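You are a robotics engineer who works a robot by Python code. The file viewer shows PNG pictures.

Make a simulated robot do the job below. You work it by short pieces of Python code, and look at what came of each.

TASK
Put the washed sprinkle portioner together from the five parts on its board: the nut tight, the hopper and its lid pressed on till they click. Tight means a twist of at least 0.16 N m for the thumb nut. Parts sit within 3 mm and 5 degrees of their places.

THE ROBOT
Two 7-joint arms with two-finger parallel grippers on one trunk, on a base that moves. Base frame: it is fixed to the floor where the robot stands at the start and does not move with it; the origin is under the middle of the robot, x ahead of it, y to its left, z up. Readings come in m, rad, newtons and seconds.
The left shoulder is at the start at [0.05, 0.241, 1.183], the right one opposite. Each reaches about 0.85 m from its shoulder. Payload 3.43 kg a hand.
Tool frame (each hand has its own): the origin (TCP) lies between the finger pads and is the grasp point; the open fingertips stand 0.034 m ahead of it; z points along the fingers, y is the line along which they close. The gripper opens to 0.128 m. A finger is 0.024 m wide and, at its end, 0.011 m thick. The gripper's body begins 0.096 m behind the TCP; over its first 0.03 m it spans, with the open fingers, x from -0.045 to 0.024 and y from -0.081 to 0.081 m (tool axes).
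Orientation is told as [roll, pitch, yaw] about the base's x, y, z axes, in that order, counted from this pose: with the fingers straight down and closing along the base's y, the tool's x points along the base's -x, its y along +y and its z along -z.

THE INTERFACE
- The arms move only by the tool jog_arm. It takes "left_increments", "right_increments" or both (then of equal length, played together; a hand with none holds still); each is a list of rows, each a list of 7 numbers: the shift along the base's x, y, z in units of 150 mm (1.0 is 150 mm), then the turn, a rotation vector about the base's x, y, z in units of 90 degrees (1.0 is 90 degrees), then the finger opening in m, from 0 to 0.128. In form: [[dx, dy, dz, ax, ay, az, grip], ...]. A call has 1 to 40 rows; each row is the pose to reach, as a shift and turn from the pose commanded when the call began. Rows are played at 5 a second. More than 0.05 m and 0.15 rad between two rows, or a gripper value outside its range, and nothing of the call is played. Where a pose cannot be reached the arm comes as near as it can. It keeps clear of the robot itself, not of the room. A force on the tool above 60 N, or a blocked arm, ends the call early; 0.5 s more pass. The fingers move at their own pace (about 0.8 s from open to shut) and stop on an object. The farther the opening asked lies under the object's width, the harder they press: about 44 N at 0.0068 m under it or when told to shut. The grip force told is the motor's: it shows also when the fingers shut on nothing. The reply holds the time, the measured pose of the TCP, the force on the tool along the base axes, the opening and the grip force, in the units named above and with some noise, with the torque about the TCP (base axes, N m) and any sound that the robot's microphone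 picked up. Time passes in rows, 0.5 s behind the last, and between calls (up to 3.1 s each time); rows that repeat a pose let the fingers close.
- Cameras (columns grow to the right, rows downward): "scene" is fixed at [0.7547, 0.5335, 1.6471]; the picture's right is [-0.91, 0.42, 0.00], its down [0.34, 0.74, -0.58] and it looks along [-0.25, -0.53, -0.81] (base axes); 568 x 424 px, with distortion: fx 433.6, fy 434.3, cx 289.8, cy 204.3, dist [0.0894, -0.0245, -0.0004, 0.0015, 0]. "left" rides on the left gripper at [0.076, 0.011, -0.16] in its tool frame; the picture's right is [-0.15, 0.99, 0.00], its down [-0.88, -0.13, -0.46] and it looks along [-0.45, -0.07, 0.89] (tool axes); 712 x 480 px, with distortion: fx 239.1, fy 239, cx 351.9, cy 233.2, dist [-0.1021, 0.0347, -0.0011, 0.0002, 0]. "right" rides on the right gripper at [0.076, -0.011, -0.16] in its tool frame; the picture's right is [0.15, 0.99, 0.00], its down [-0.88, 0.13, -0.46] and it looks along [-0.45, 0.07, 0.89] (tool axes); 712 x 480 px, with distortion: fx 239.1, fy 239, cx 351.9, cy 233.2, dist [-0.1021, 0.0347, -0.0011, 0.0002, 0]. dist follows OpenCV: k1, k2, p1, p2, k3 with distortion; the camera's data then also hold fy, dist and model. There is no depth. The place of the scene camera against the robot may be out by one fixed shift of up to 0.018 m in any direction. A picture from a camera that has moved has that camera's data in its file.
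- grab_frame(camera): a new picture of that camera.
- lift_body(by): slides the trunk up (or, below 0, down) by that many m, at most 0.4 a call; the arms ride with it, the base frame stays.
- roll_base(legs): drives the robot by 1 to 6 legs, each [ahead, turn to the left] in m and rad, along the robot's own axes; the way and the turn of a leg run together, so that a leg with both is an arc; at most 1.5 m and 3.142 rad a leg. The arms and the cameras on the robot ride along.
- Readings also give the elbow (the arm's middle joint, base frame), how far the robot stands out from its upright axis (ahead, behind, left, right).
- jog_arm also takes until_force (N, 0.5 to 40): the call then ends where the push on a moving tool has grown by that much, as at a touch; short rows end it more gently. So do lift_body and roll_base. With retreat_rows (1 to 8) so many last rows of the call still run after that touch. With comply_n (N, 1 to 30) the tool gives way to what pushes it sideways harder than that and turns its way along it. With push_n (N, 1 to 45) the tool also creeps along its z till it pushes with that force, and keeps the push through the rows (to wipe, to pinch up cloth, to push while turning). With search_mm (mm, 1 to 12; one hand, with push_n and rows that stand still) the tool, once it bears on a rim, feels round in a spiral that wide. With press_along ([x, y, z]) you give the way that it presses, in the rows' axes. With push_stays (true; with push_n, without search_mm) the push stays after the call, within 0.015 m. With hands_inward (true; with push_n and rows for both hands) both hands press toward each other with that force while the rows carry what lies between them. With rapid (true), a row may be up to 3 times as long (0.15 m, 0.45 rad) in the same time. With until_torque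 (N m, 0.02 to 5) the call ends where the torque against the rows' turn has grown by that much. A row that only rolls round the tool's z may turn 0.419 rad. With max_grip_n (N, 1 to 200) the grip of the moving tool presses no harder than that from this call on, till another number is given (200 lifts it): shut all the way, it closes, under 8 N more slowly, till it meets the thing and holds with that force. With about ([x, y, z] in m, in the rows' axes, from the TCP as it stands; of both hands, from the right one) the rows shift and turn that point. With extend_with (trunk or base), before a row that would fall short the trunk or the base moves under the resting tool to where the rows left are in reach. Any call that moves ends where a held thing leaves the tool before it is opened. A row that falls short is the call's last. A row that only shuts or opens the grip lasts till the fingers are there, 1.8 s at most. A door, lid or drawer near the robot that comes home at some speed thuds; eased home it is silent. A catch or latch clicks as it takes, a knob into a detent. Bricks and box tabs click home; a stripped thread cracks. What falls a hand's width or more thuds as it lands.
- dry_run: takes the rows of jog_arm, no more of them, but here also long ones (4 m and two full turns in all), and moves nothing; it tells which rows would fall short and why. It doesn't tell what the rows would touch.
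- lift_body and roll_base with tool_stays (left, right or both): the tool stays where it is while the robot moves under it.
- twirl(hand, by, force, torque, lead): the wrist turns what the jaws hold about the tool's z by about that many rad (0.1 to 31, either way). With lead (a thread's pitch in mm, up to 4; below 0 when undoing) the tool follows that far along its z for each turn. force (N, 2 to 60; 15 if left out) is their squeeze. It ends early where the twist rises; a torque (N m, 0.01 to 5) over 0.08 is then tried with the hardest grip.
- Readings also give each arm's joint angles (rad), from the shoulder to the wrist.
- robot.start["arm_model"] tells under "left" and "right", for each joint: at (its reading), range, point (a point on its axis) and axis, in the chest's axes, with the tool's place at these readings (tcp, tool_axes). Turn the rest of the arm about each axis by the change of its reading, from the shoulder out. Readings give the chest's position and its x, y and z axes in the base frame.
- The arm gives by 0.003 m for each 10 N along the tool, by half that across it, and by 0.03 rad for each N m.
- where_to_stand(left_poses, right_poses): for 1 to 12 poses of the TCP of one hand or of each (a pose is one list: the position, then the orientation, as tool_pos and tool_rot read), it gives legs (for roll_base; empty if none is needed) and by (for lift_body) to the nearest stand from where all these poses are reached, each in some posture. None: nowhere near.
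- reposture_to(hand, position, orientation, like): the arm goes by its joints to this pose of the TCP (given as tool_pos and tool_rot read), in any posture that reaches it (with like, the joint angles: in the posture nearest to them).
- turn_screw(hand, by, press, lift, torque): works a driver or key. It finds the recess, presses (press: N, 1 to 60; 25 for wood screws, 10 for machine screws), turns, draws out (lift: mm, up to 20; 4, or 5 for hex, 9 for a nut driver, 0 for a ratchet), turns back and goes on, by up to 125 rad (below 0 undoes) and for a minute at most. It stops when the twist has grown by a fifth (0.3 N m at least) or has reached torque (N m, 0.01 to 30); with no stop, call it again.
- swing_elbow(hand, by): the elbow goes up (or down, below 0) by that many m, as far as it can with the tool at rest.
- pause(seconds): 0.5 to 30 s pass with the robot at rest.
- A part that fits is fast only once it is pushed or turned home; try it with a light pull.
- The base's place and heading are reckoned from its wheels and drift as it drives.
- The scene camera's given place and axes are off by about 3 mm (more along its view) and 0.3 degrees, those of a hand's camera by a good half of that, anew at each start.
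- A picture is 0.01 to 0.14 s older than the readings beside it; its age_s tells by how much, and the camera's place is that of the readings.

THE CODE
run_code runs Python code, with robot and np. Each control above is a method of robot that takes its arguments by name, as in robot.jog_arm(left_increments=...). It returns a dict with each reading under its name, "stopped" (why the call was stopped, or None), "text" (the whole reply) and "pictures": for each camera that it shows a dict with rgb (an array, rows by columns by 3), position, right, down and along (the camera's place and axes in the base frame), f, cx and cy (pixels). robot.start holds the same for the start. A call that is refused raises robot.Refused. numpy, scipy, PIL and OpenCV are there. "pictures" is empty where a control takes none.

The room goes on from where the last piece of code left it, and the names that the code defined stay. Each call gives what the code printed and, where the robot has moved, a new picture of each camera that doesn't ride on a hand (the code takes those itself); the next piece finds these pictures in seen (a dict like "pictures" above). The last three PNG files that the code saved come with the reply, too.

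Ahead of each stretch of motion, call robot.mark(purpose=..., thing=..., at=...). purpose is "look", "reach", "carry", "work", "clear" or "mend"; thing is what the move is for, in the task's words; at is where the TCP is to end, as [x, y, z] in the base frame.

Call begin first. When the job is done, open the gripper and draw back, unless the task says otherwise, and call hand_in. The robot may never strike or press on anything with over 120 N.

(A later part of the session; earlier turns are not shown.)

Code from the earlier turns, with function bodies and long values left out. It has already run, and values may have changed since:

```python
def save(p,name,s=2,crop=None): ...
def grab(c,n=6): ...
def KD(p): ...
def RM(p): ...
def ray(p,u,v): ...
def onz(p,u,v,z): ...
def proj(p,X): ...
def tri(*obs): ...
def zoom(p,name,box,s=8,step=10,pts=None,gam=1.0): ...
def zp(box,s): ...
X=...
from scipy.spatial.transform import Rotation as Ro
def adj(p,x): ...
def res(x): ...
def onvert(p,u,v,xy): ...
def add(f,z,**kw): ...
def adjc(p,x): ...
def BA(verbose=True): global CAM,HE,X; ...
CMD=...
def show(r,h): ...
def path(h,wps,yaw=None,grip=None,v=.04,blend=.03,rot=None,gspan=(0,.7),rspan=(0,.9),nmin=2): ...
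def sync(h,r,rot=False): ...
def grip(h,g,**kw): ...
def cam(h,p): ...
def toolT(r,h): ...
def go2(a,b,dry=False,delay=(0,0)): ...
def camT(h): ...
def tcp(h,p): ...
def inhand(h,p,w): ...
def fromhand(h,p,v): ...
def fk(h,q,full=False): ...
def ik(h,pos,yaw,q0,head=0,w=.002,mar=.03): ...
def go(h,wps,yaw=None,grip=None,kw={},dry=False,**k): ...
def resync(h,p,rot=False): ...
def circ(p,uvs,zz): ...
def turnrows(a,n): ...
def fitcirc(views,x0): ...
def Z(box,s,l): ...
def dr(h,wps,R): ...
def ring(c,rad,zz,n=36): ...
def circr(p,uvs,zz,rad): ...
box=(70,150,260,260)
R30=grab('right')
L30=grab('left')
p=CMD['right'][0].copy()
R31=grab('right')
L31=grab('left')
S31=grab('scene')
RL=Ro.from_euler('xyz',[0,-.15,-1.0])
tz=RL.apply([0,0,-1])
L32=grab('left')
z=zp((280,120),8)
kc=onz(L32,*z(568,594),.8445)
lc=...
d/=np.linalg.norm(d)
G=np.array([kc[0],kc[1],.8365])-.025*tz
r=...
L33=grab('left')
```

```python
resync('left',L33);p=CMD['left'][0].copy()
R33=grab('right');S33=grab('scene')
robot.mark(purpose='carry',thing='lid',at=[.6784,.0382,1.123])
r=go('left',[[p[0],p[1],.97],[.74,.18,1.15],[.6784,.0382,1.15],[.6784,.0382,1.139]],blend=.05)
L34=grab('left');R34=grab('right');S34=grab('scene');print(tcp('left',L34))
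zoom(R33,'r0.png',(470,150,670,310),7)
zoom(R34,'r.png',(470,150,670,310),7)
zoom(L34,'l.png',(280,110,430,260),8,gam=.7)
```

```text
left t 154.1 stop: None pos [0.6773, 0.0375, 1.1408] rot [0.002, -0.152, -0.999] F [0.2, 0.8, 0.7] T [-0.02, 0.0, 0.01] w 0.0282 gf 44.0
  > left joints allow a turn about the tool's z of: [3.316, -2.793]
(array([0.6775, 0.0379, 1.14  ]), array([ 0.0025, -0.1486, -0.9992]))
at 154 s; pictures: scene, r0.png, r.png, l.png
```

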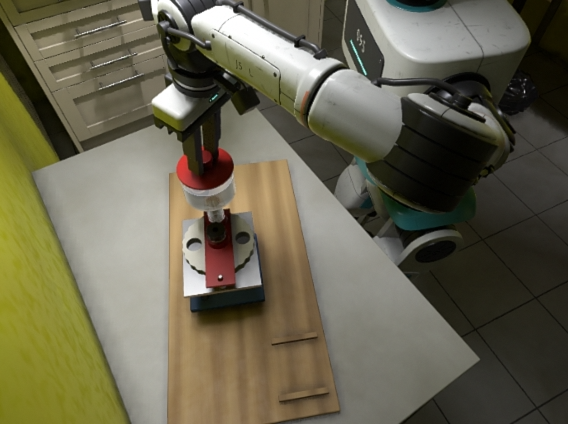

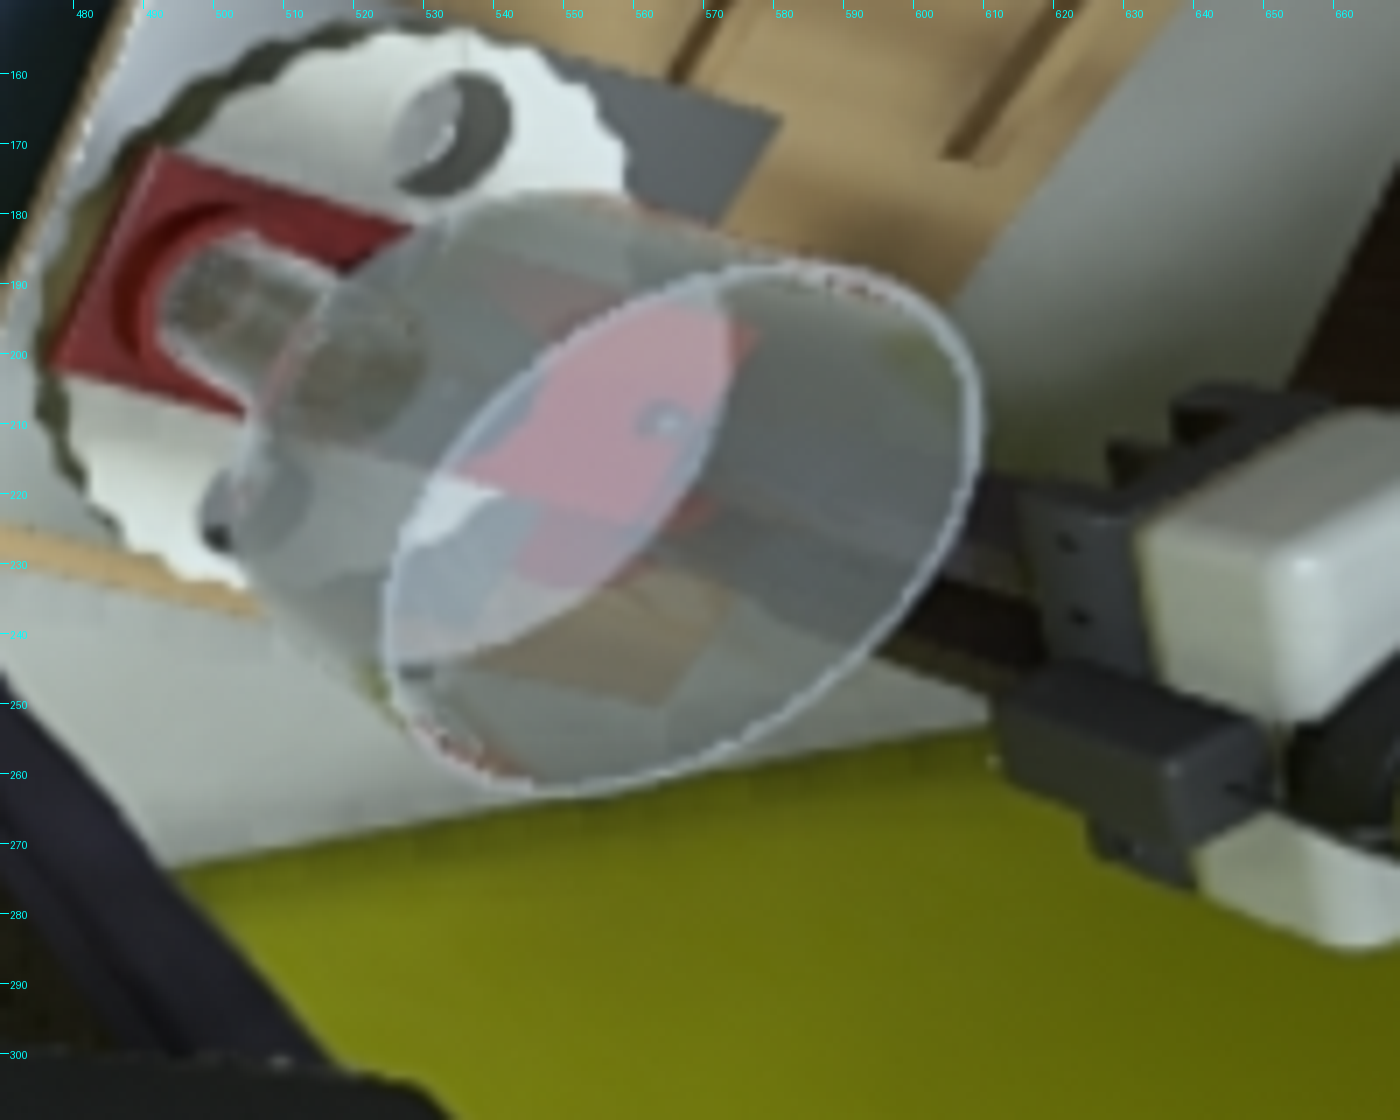

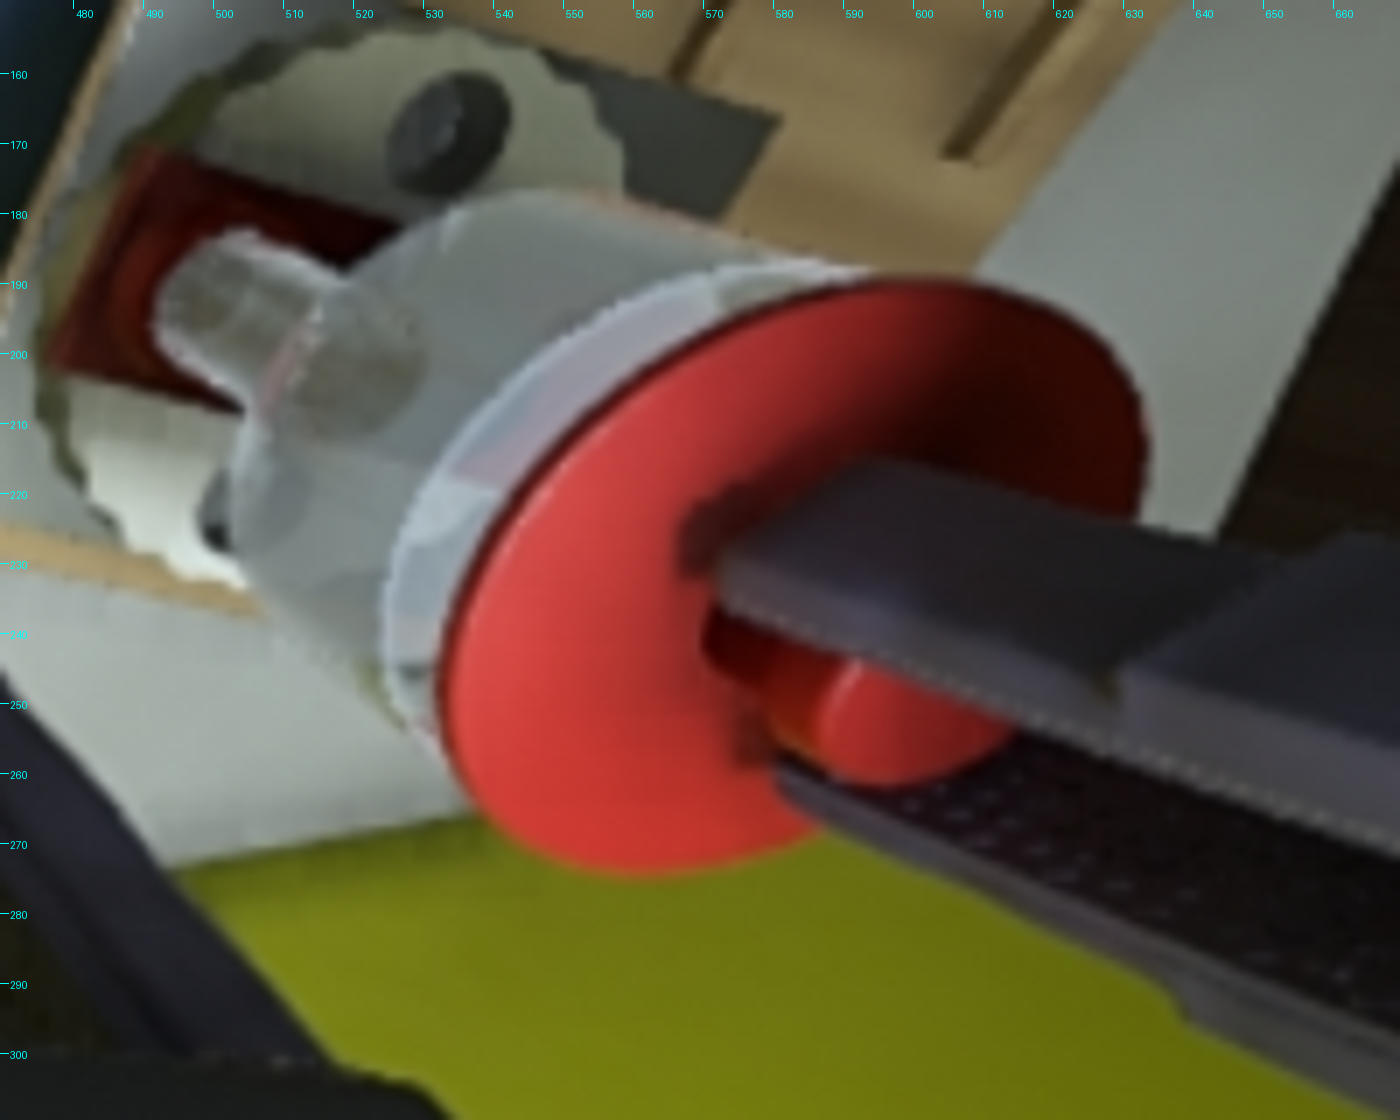

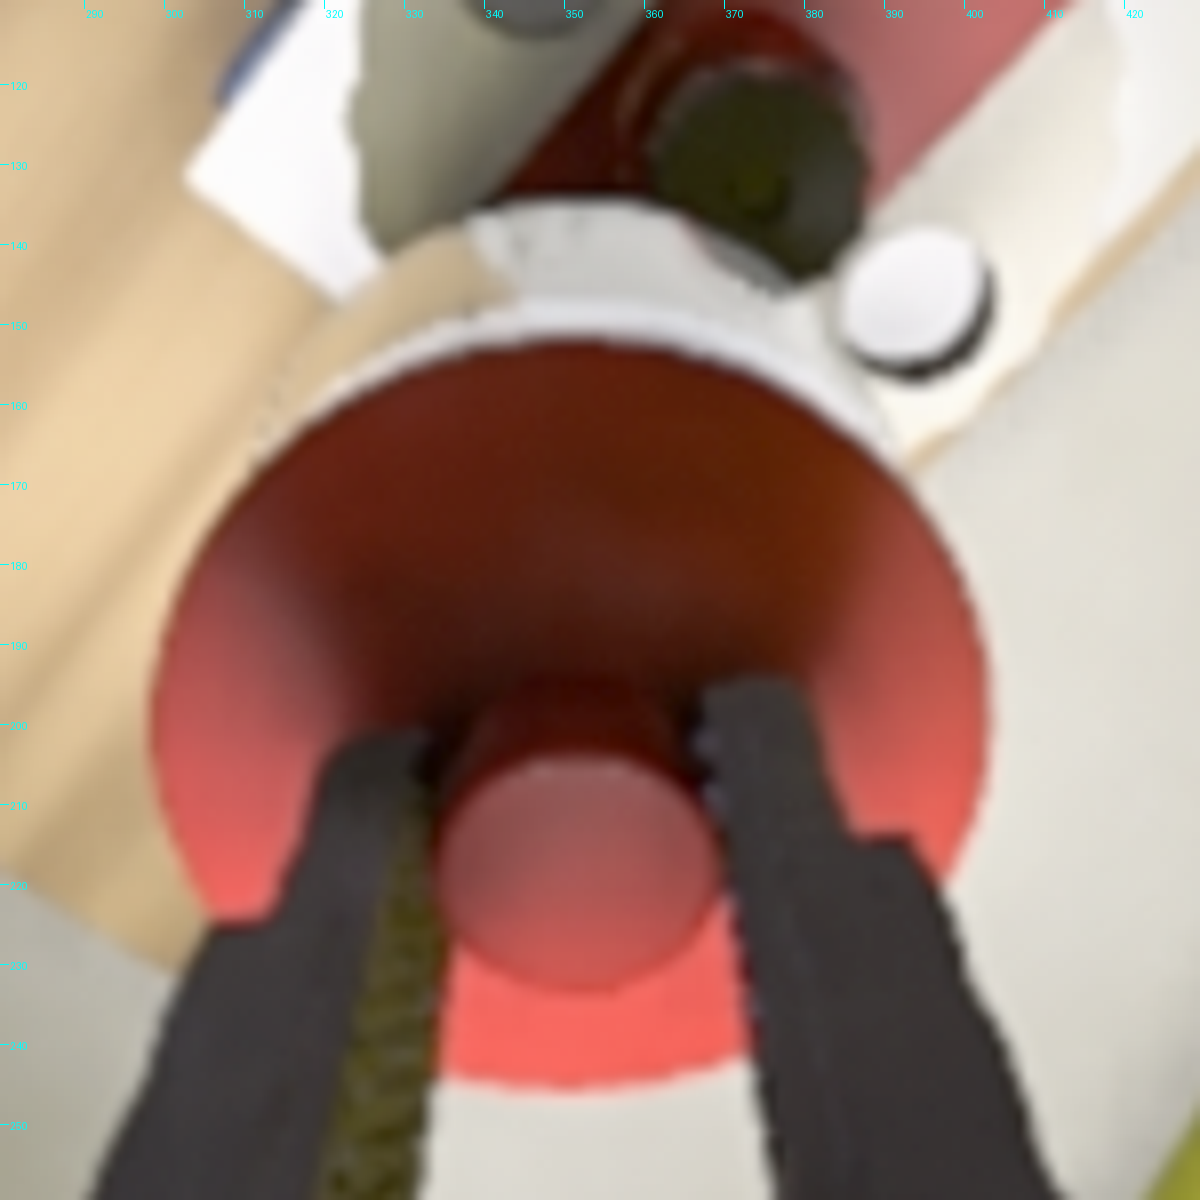

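```python
hR=Z((470,150),7,[(780,260),(650,285),(530,360),(430,475),(383,620),(410,735),(480,785),(570,797),(720,758),(860,660),(955,545),(985,420),(955,325),(880,275)])
hS=Z((170,140),10,[(400,150),(270,178),(160,255),(100,370),(135,485),(220,545),(340,563),(480,530),(590,445),(637,335),(605,235),(520,172)])
lR=Z((470,150),7,[(920,274),(780,295),(650,360),(520,485),(450,610),(435,700),(480,815),(560,865),(650,879),(780,850),(1143,510),(1148,430),(1110,345),(1030,292)])
m=S34['rgb'].astype(float);red=(m[...,0]-(m[...,1]+m[...,2])/2)/(m.sum(2)+30)
zoom(S34,'s.png',(165,135,265,235),10,gam=.7)
lL=Z((280,110),8,[(580,338),(430,358),(290,440),(185,570),(148,720),(180,875),(470,1084),(570,1094),(720,1068),(960,860),(994,720),(960,575),(860,440),(720,358)])
hL=Z((280,110),8,[(580,298),(470,312),(380,348),(680,308),(780,345),(850,400)])
zl_=.8186+1.14-.8605
print('hopper',fitcirc([(R33,hR),(CAM['S'],hS)],np.array([.68,.034,1.078,.045])))
print('R',circ(R33,hR,1.0775),circ(R33,lR,zl_))
print('S',circ(CAM['S'],hS,1.0775))
print('L',circr(L34,hL,1.0775,.045),circ(L34,lL,zl_))
print('lid',fitcirc([(R33,lR),(L34,lL)],np.array([.68,.034,zl_,.047])),'hop',fitcirc([(R33,hR),(L34,hL)],np.array([.68,.034,1.078,.045])))
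```

```text
hopper (array([0.68  , 0.0346, 1.0789, 0.0452]), np.float64(0.43205911398643))
R (array([0.6809, 0.036 ]), np.float64(0.045625803250264135)) (array([0.6793, 0.033 ]), np.float64(0.04808144145856612))
S (array([0.6793, 0.0337]), np.float64(0.045031452336382935))
L [0.6803 0.0353] (array([0.6795, 0.0338]), np.float64(0.04739640046000952))
lid (array([0.6796, 0.0334, 1.0975, 0.0477]), np.float64(0.45094852561626253)) hop (array([0.6804, 0.0351, 1.0784, 0.0454]), np.float64(0.22747461547139525))
at 154 s; pictures: s.png
```

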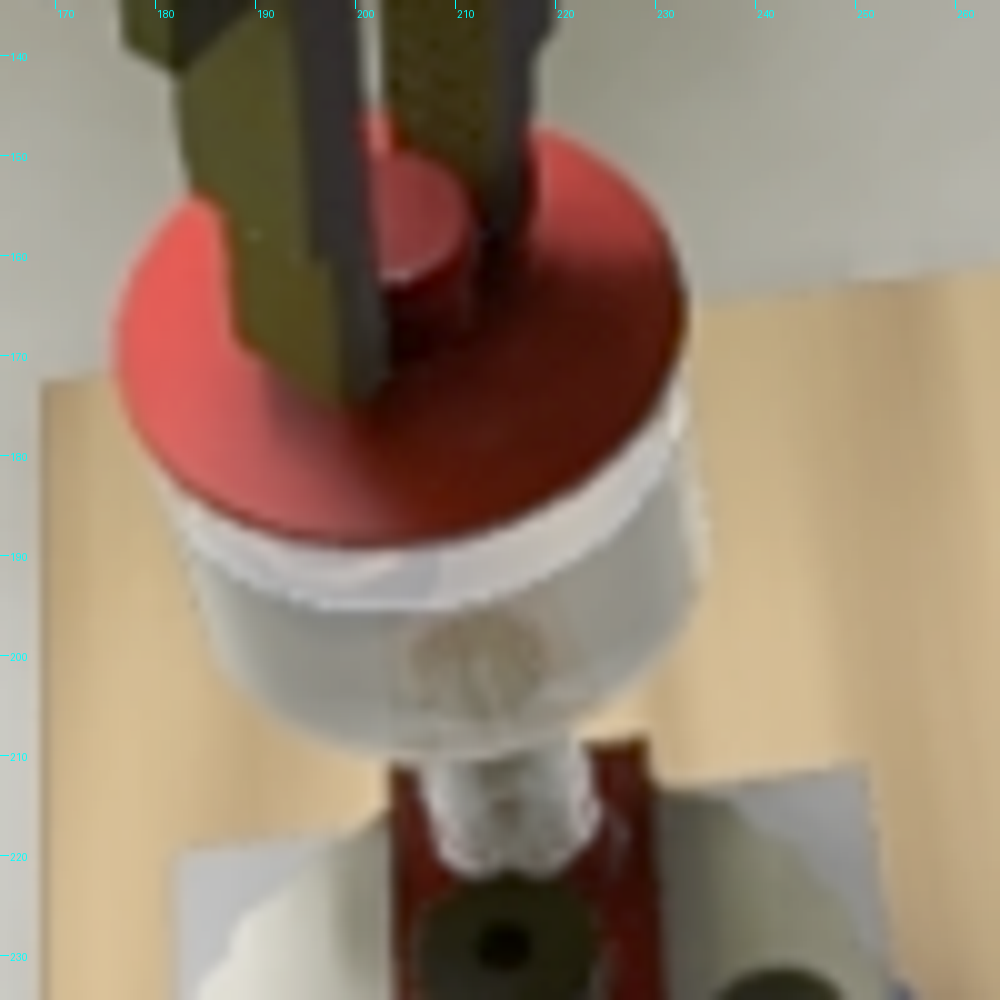

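```python
resync('left',L34);p=CMD['left'][0]+[.0008,.0017,0]
r=go('left',[[p[0],p[1],1.135],[p[0],p[1],1.117]],v=.008,blend=.002,kw=dict(until_force=4))
L35=grab('left');R35=grab('right');S35=grab('scene');print(tcp('left',L35))
zl_=.8186+tcp('left',L35)[0][2]-.8605-.0006
zoom(R35,'r.png',(470,150,670,310),7,pts=proj(R33,ring([.6804,.0351],.0477,zl_)))
zoom(L35,'l.png',(280,110,430,260),8,gam=.7)
zoom(S35,'s.png',(165,135,265,235),10,gam=.7,pts=proj(CAM['S'],ring([.6795,.0344],.0477,zl_)))
```

```text
left t 155.5 stop: stopped in row 4 (left hand): the force on the tool changed by as much as was asked; the commanded pose now lies on the row's line, as far along as the tool got pos [0.679, 0.0385, 1.1304] rot [0.002, -0.15, -0.999] F [0.2, 0.5, -0.4] T [-0.01, -0.01, 0.01] w 0.0282 gf 44.3
  > left joints allow a turn about the tool's z of: [3.316, -2.793]
  > stopped in row 4 (left hand): the force on the tool changed by as much as was asked; the commanded pose now lies on the row's line, as far along as the tool got
(array([0.6769, 0.0396, 1.1296]), array([ 0.0022, -0.1499, -0.9983]))
at 155 s; pictures: scene, r.png, l.png, s.png
```

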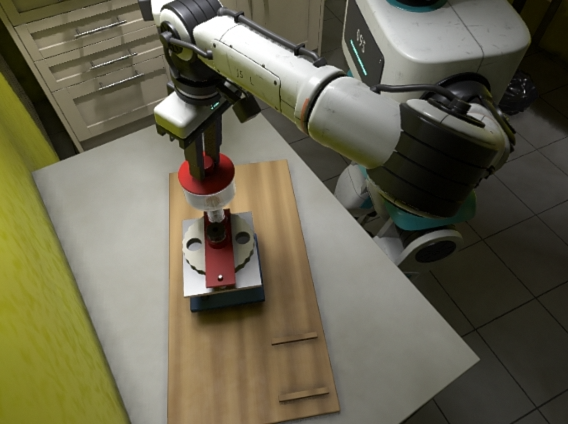

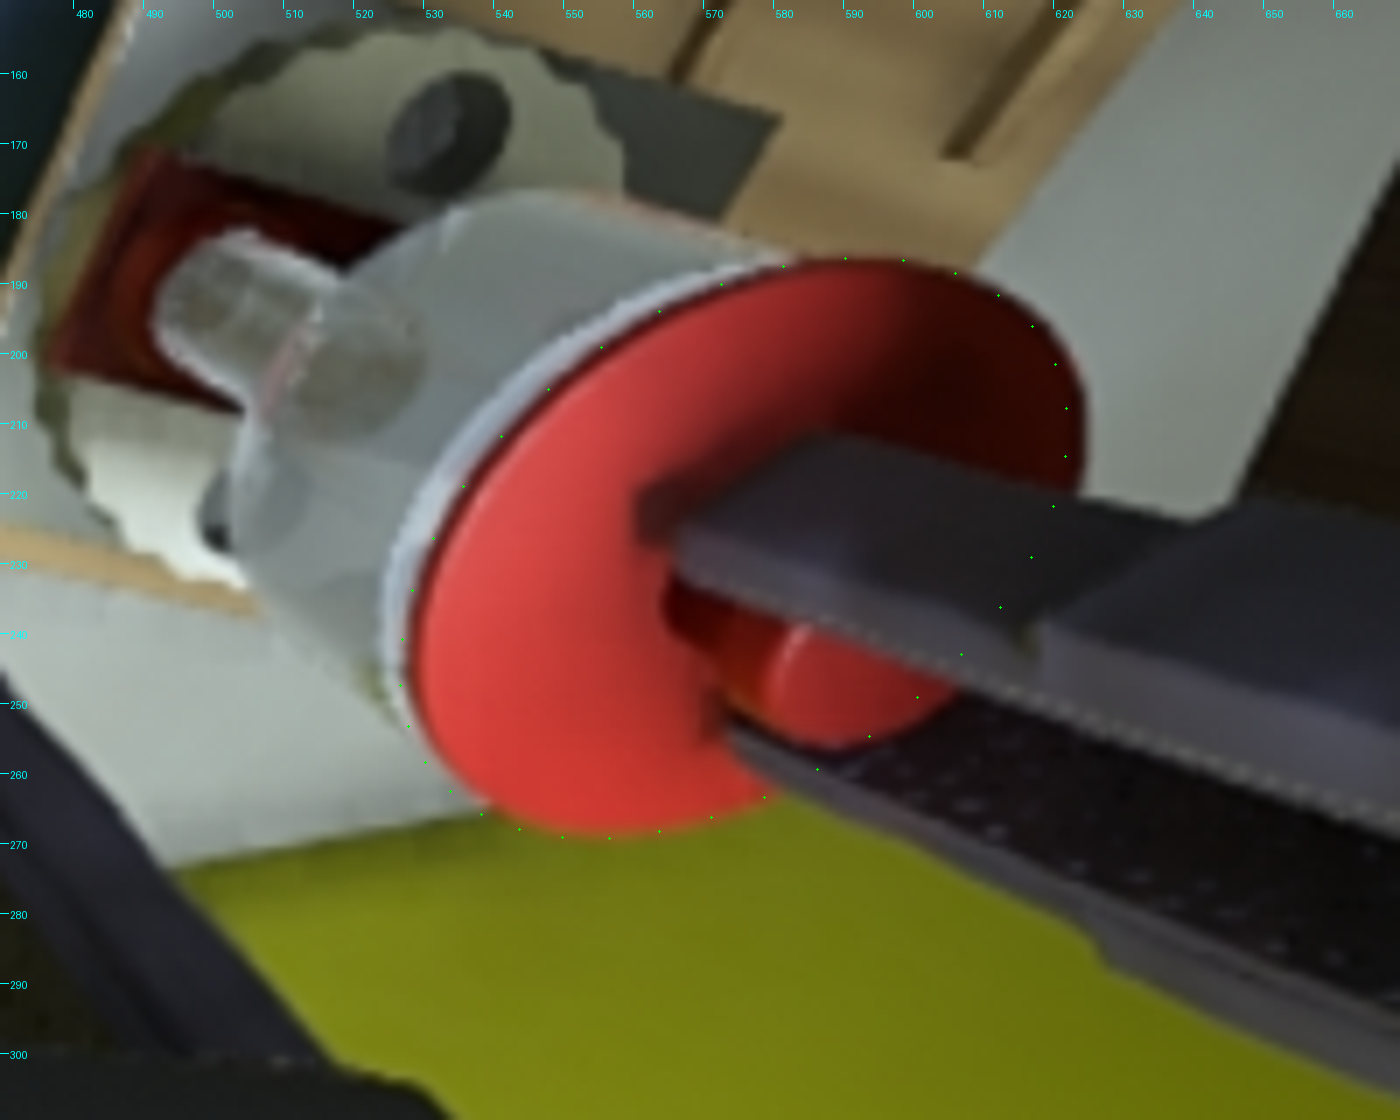

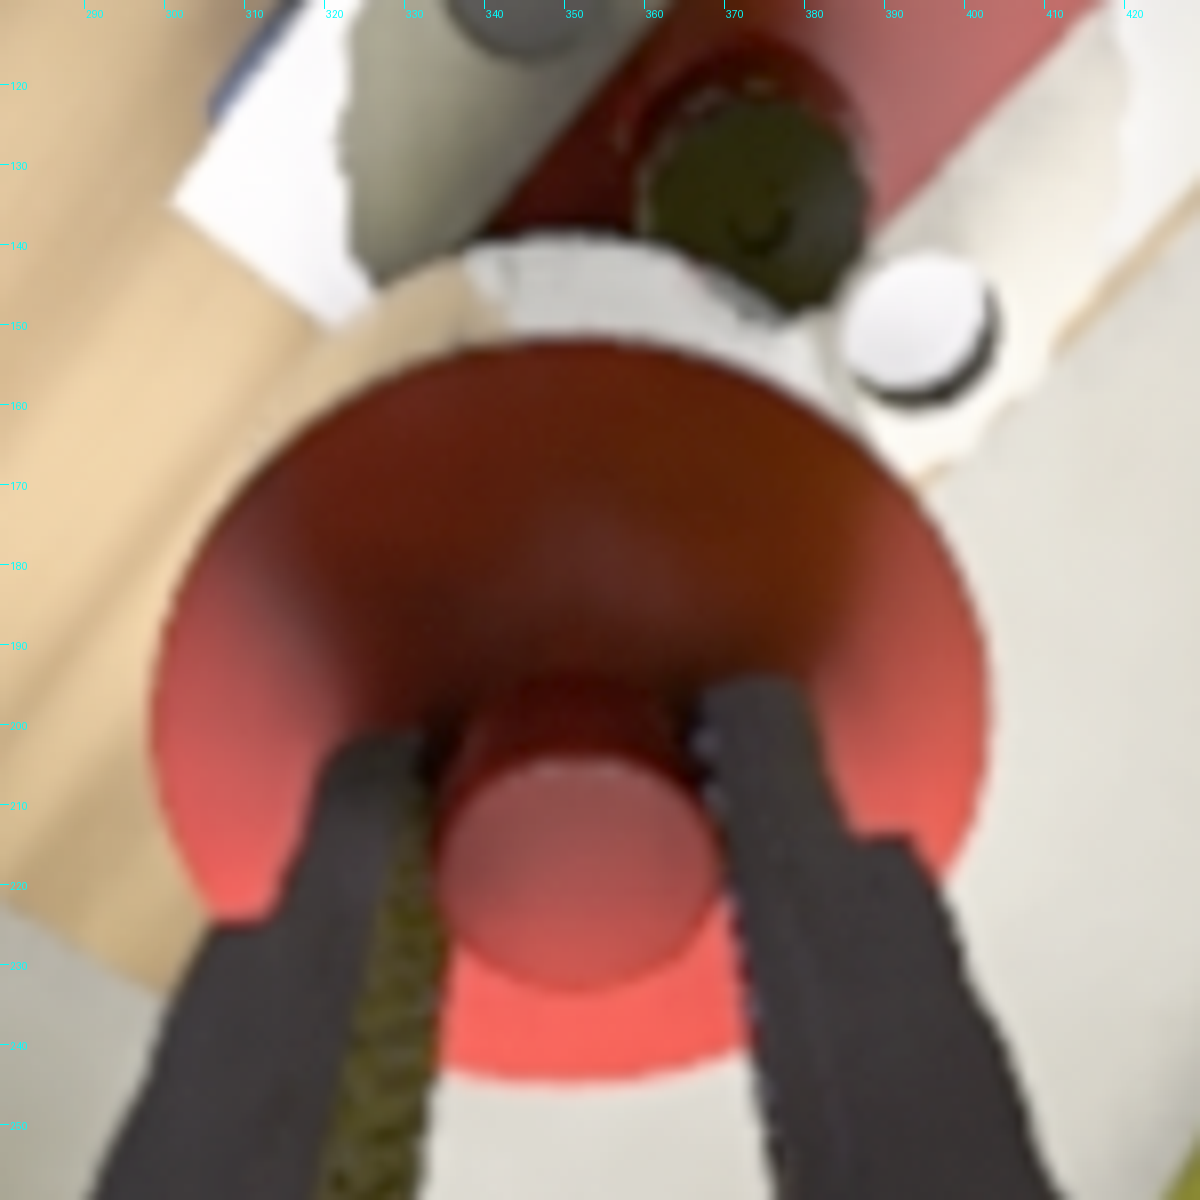

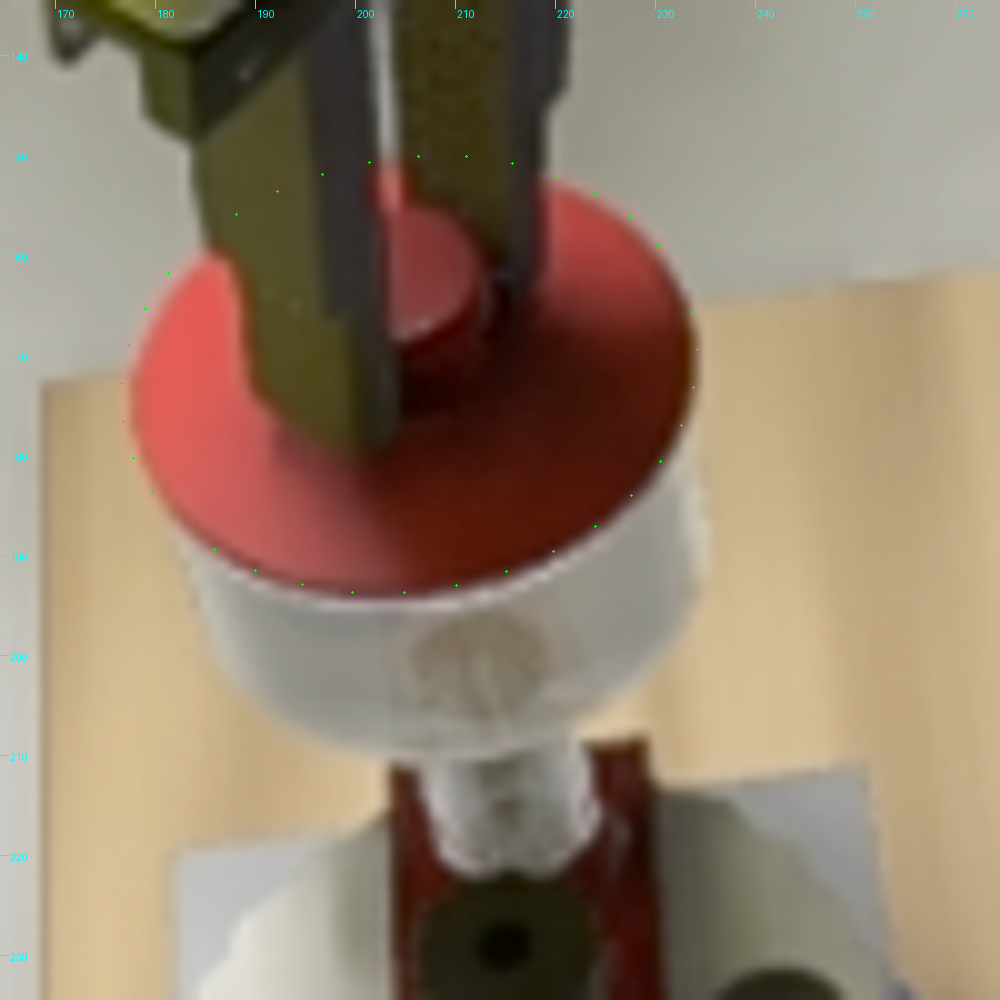

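```python
robot.mark(purpose='work',thing='lid',at=[.678,.0385,1.121])
r=robot.jog_arm(left_increments=[[0,0,0,0,0,0,0.0]]*3,push_n=22,search_mm=3,press_along=[0,0,-1]);show(r,'left')
L36=grab('left');R36=grab('right');S36=grab('scene');print(tcp('left',L36));resync('left',L36,True)
zoom(R36,'r.png',(470,150,670,310),7,pts=proj(R33,ring([.6804,.0351],.0477,1.08)))
zoom(S36,'s.png',(165,135,275,305),7,gam=.7,pts=proj(CAM['S'],ring([.6795,.0344],.0477,1.08)))
```

```text
left t 166.7 stop: stopped in row 3 (left hand): it sank and bears again, or is held from two sides; the commanded pose is now the measured one pos [0.6814, 0.037, 1.1243] rot [0.0, -0.176, -1.0] F [-0.6, 0.7, 2.8] T [0.01, 0.01, 0.03] w 0.0281 gf 44.0
  > left joints allow a turn about the tool's z of: [3.316, -2.793]
  > the left tool went since the first touch: [0.0037, -0.0021, -0.0062]
  > heard: snap
  > stopped in row 3 (left hand): it sank and bears again, or is held from two sides; the commanded pose is now the measured one
(array([0.681 , 0.0372, 1.1221]), array([-0.0022, -0.1764, -1.0015]))
at 167 s; pictures: scene, r.png, s.png
```

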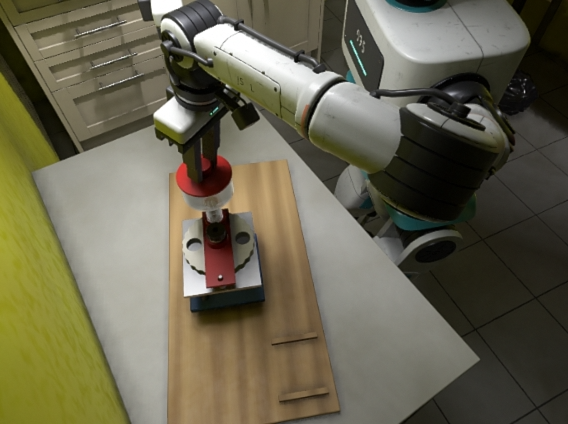

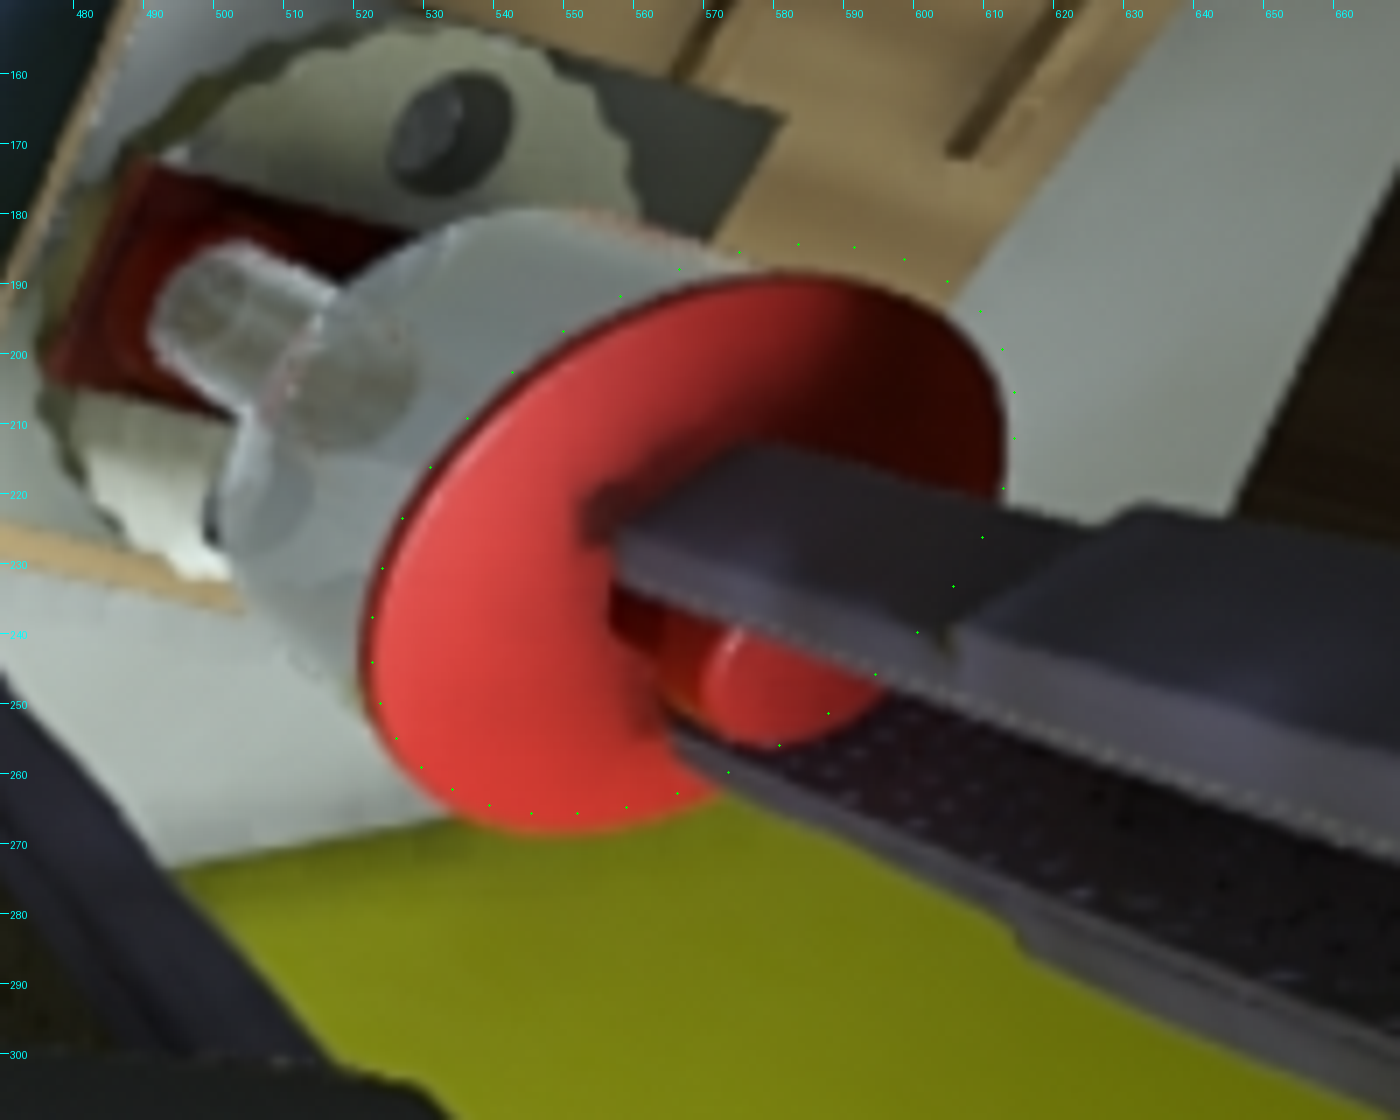

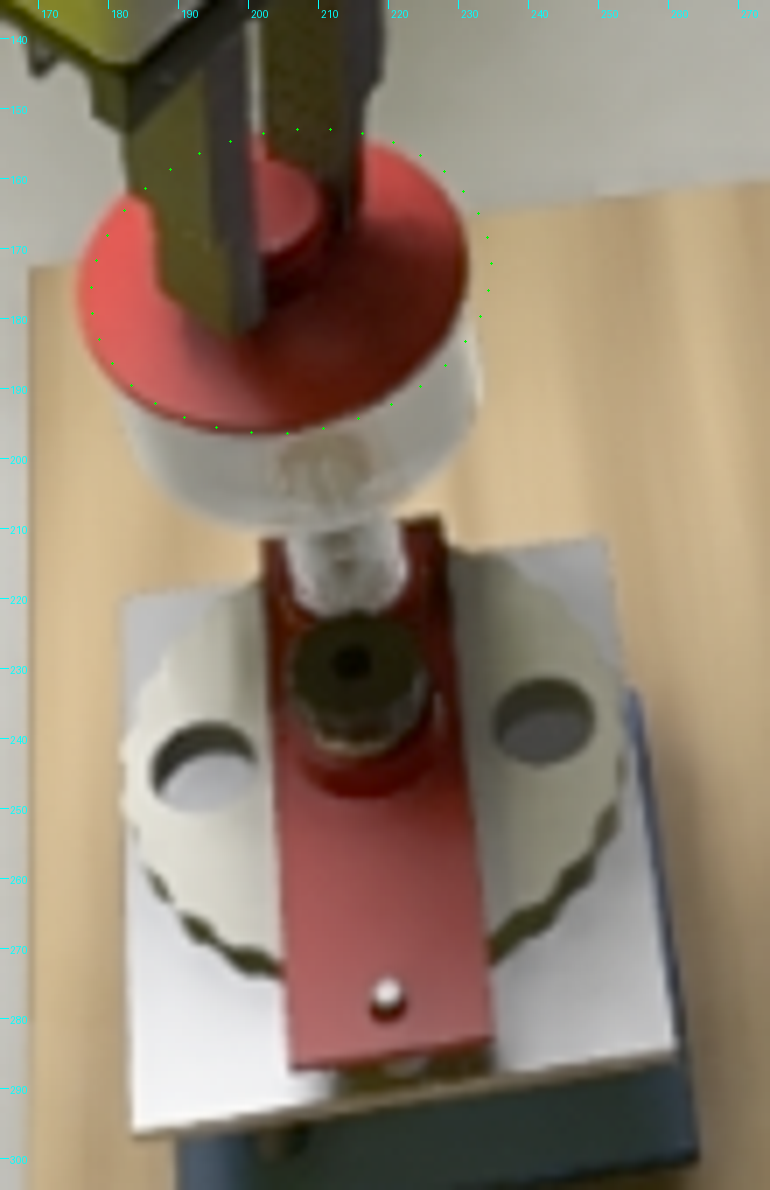

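```python
p=CMD['left'][0].copy()
robot.mark(purpose='work',thing='lid',at=[p[0],p[1],p[2]+.004])
r=robot.jog_arm(left_increments=[[0,0,.001*i/.15,0,0,0,0.0] for i in range(1,5)],until_force=6);show(r,'left')
L37=grab('left');R37=grab('right');print(tcp('left',L37));resync('left',L37,True)
zoom(R36,'a.png',(470,150,630,280),8,gam=.7);zoom(R37,'b.png',(470,150,630,280),8,gam=.7)
```

```text
left t 167.9 stop: None pos [0.6819, 0.0364, 1.1268] rot [-0.002, -0.176, -1.0] F [-1.0, -1.2, -2.3] T [-0.05, 0.07, 0.03] w 0.0281 gf 43.8
  > left joints allow a turn about the tool's z of: [3.316, -2.793]
(array([0.681 , 0.0375, 1.1256]), array([-0.0053, -0.1773, -1.0016]))
at 168 s; pictures: scene, a.png, b.png
```

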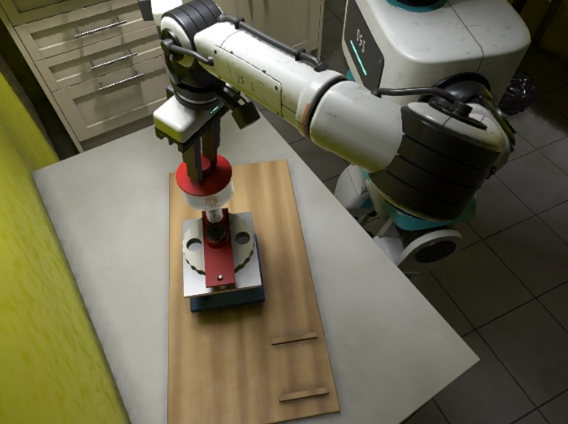

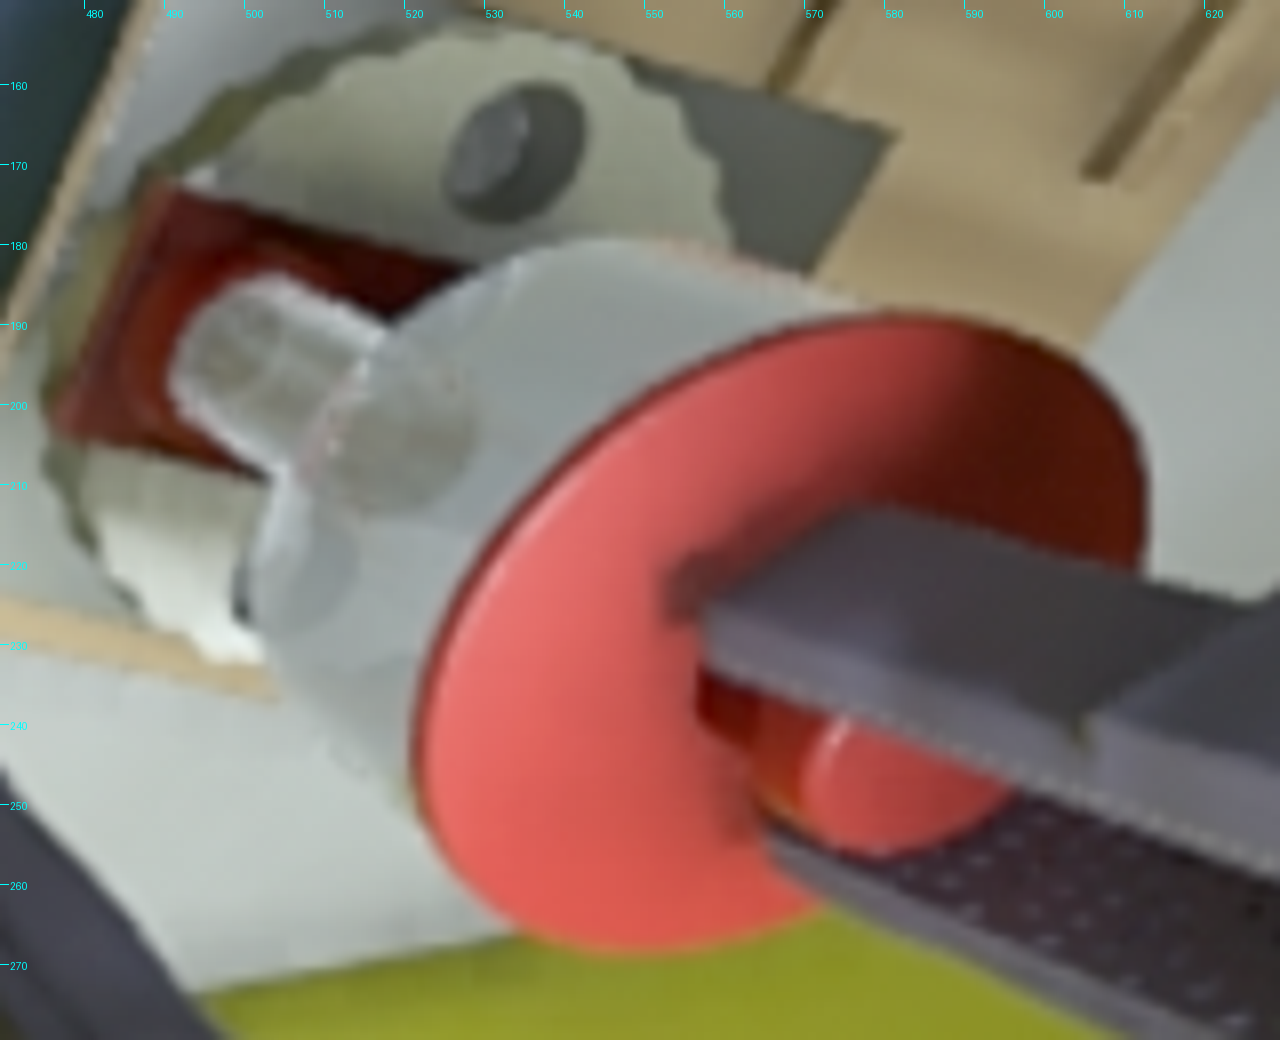

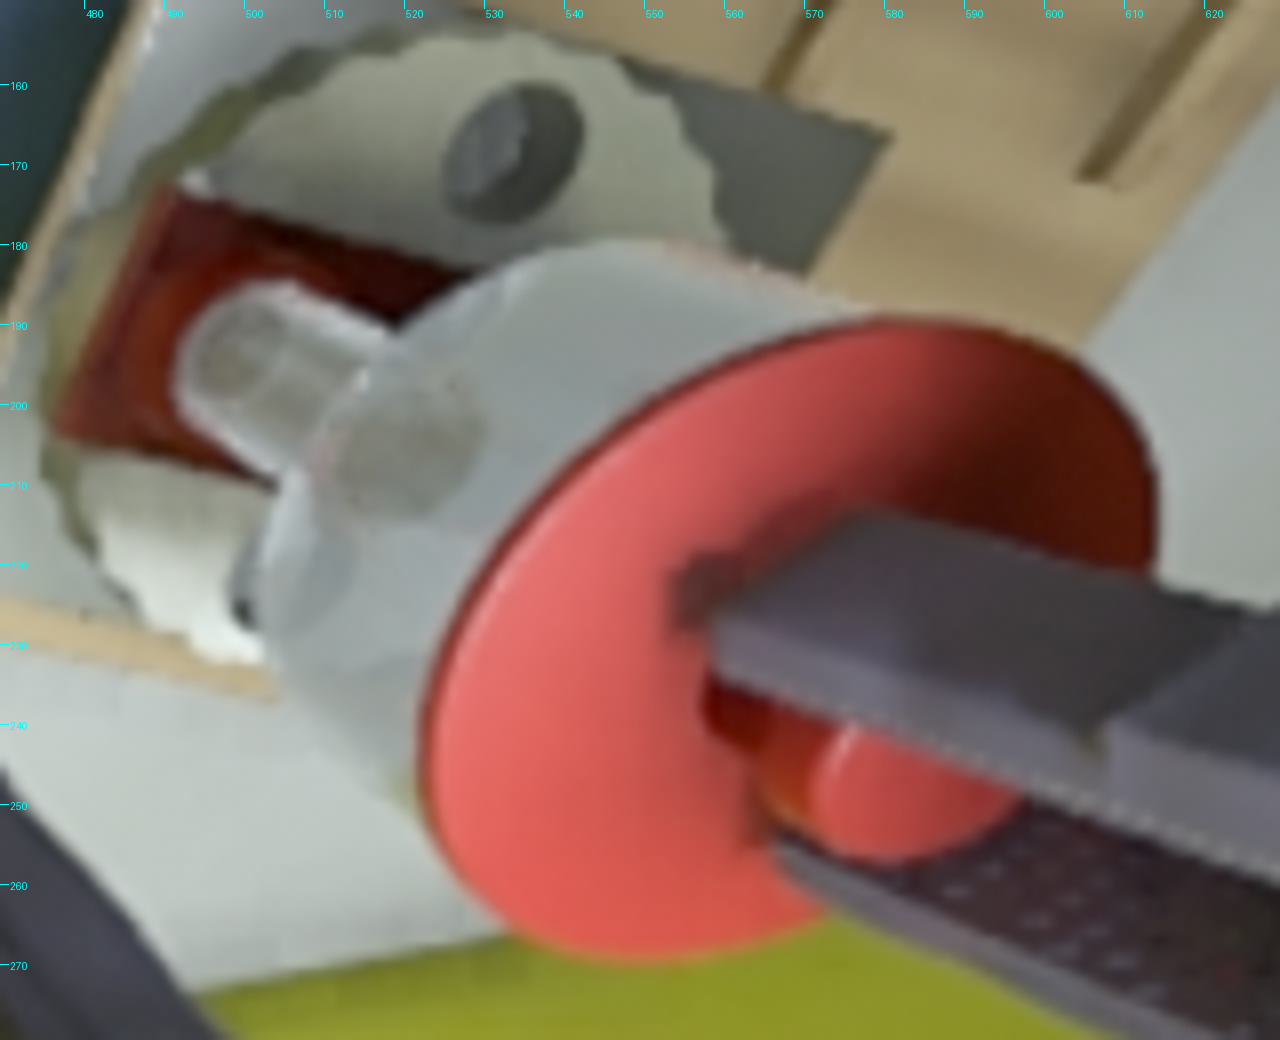

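```python
robot.mark(purpose='work',thing='lid',at=[.679,.038,1.122])
r=go('left',[[.6792,.0382,1.1235],[.6790,.0383,1.117]],rot=Ro.from_euler('xyz',[.001,-.156,-1.0]),rspan=(0,.35),v=.004,blend=.001,kw=dict(until_force=9))
L38=grab('left');R38=grab('right');S38=grab('scene');print(tcp('left',L38));resync('left',L38,True)
zoom(R38,'b.png',(470,150,630,280),8,gam=.7)
zoom(S38,'s.png',(165,135,275,305),7,gam=.7,pts=proj(CAM['S'],ring([.6812,.034],.0477,1.08)))
```

```text
left t 169.4 stop: stopped in row 4 (left hand): the force on the tool changed by as much as was asked; the commanded pose now lies on the row's line, as far along as the tool got pos [0.6804, 0.0371, 1.1233] rot [0.0, -0.166, -1.003] F [0.0, -0.9, -0.5] T [-0.24, 0.03, -0.04] w 0.0281 gf 43.9
  > left joints allow a turn about the tool's z of: [3.316, -2.793]
  > stopped in row 4 (left hand): the force on the tool changed by as much as was asked; the commanded pose now lies on the row's line, as far along as the tool got
(array([0.6798, 0.0377, 1.1228]), array([-0.0008, -0.1638, -1.0021]))
at 169 s; pictures: scene, b.png, s.png
```

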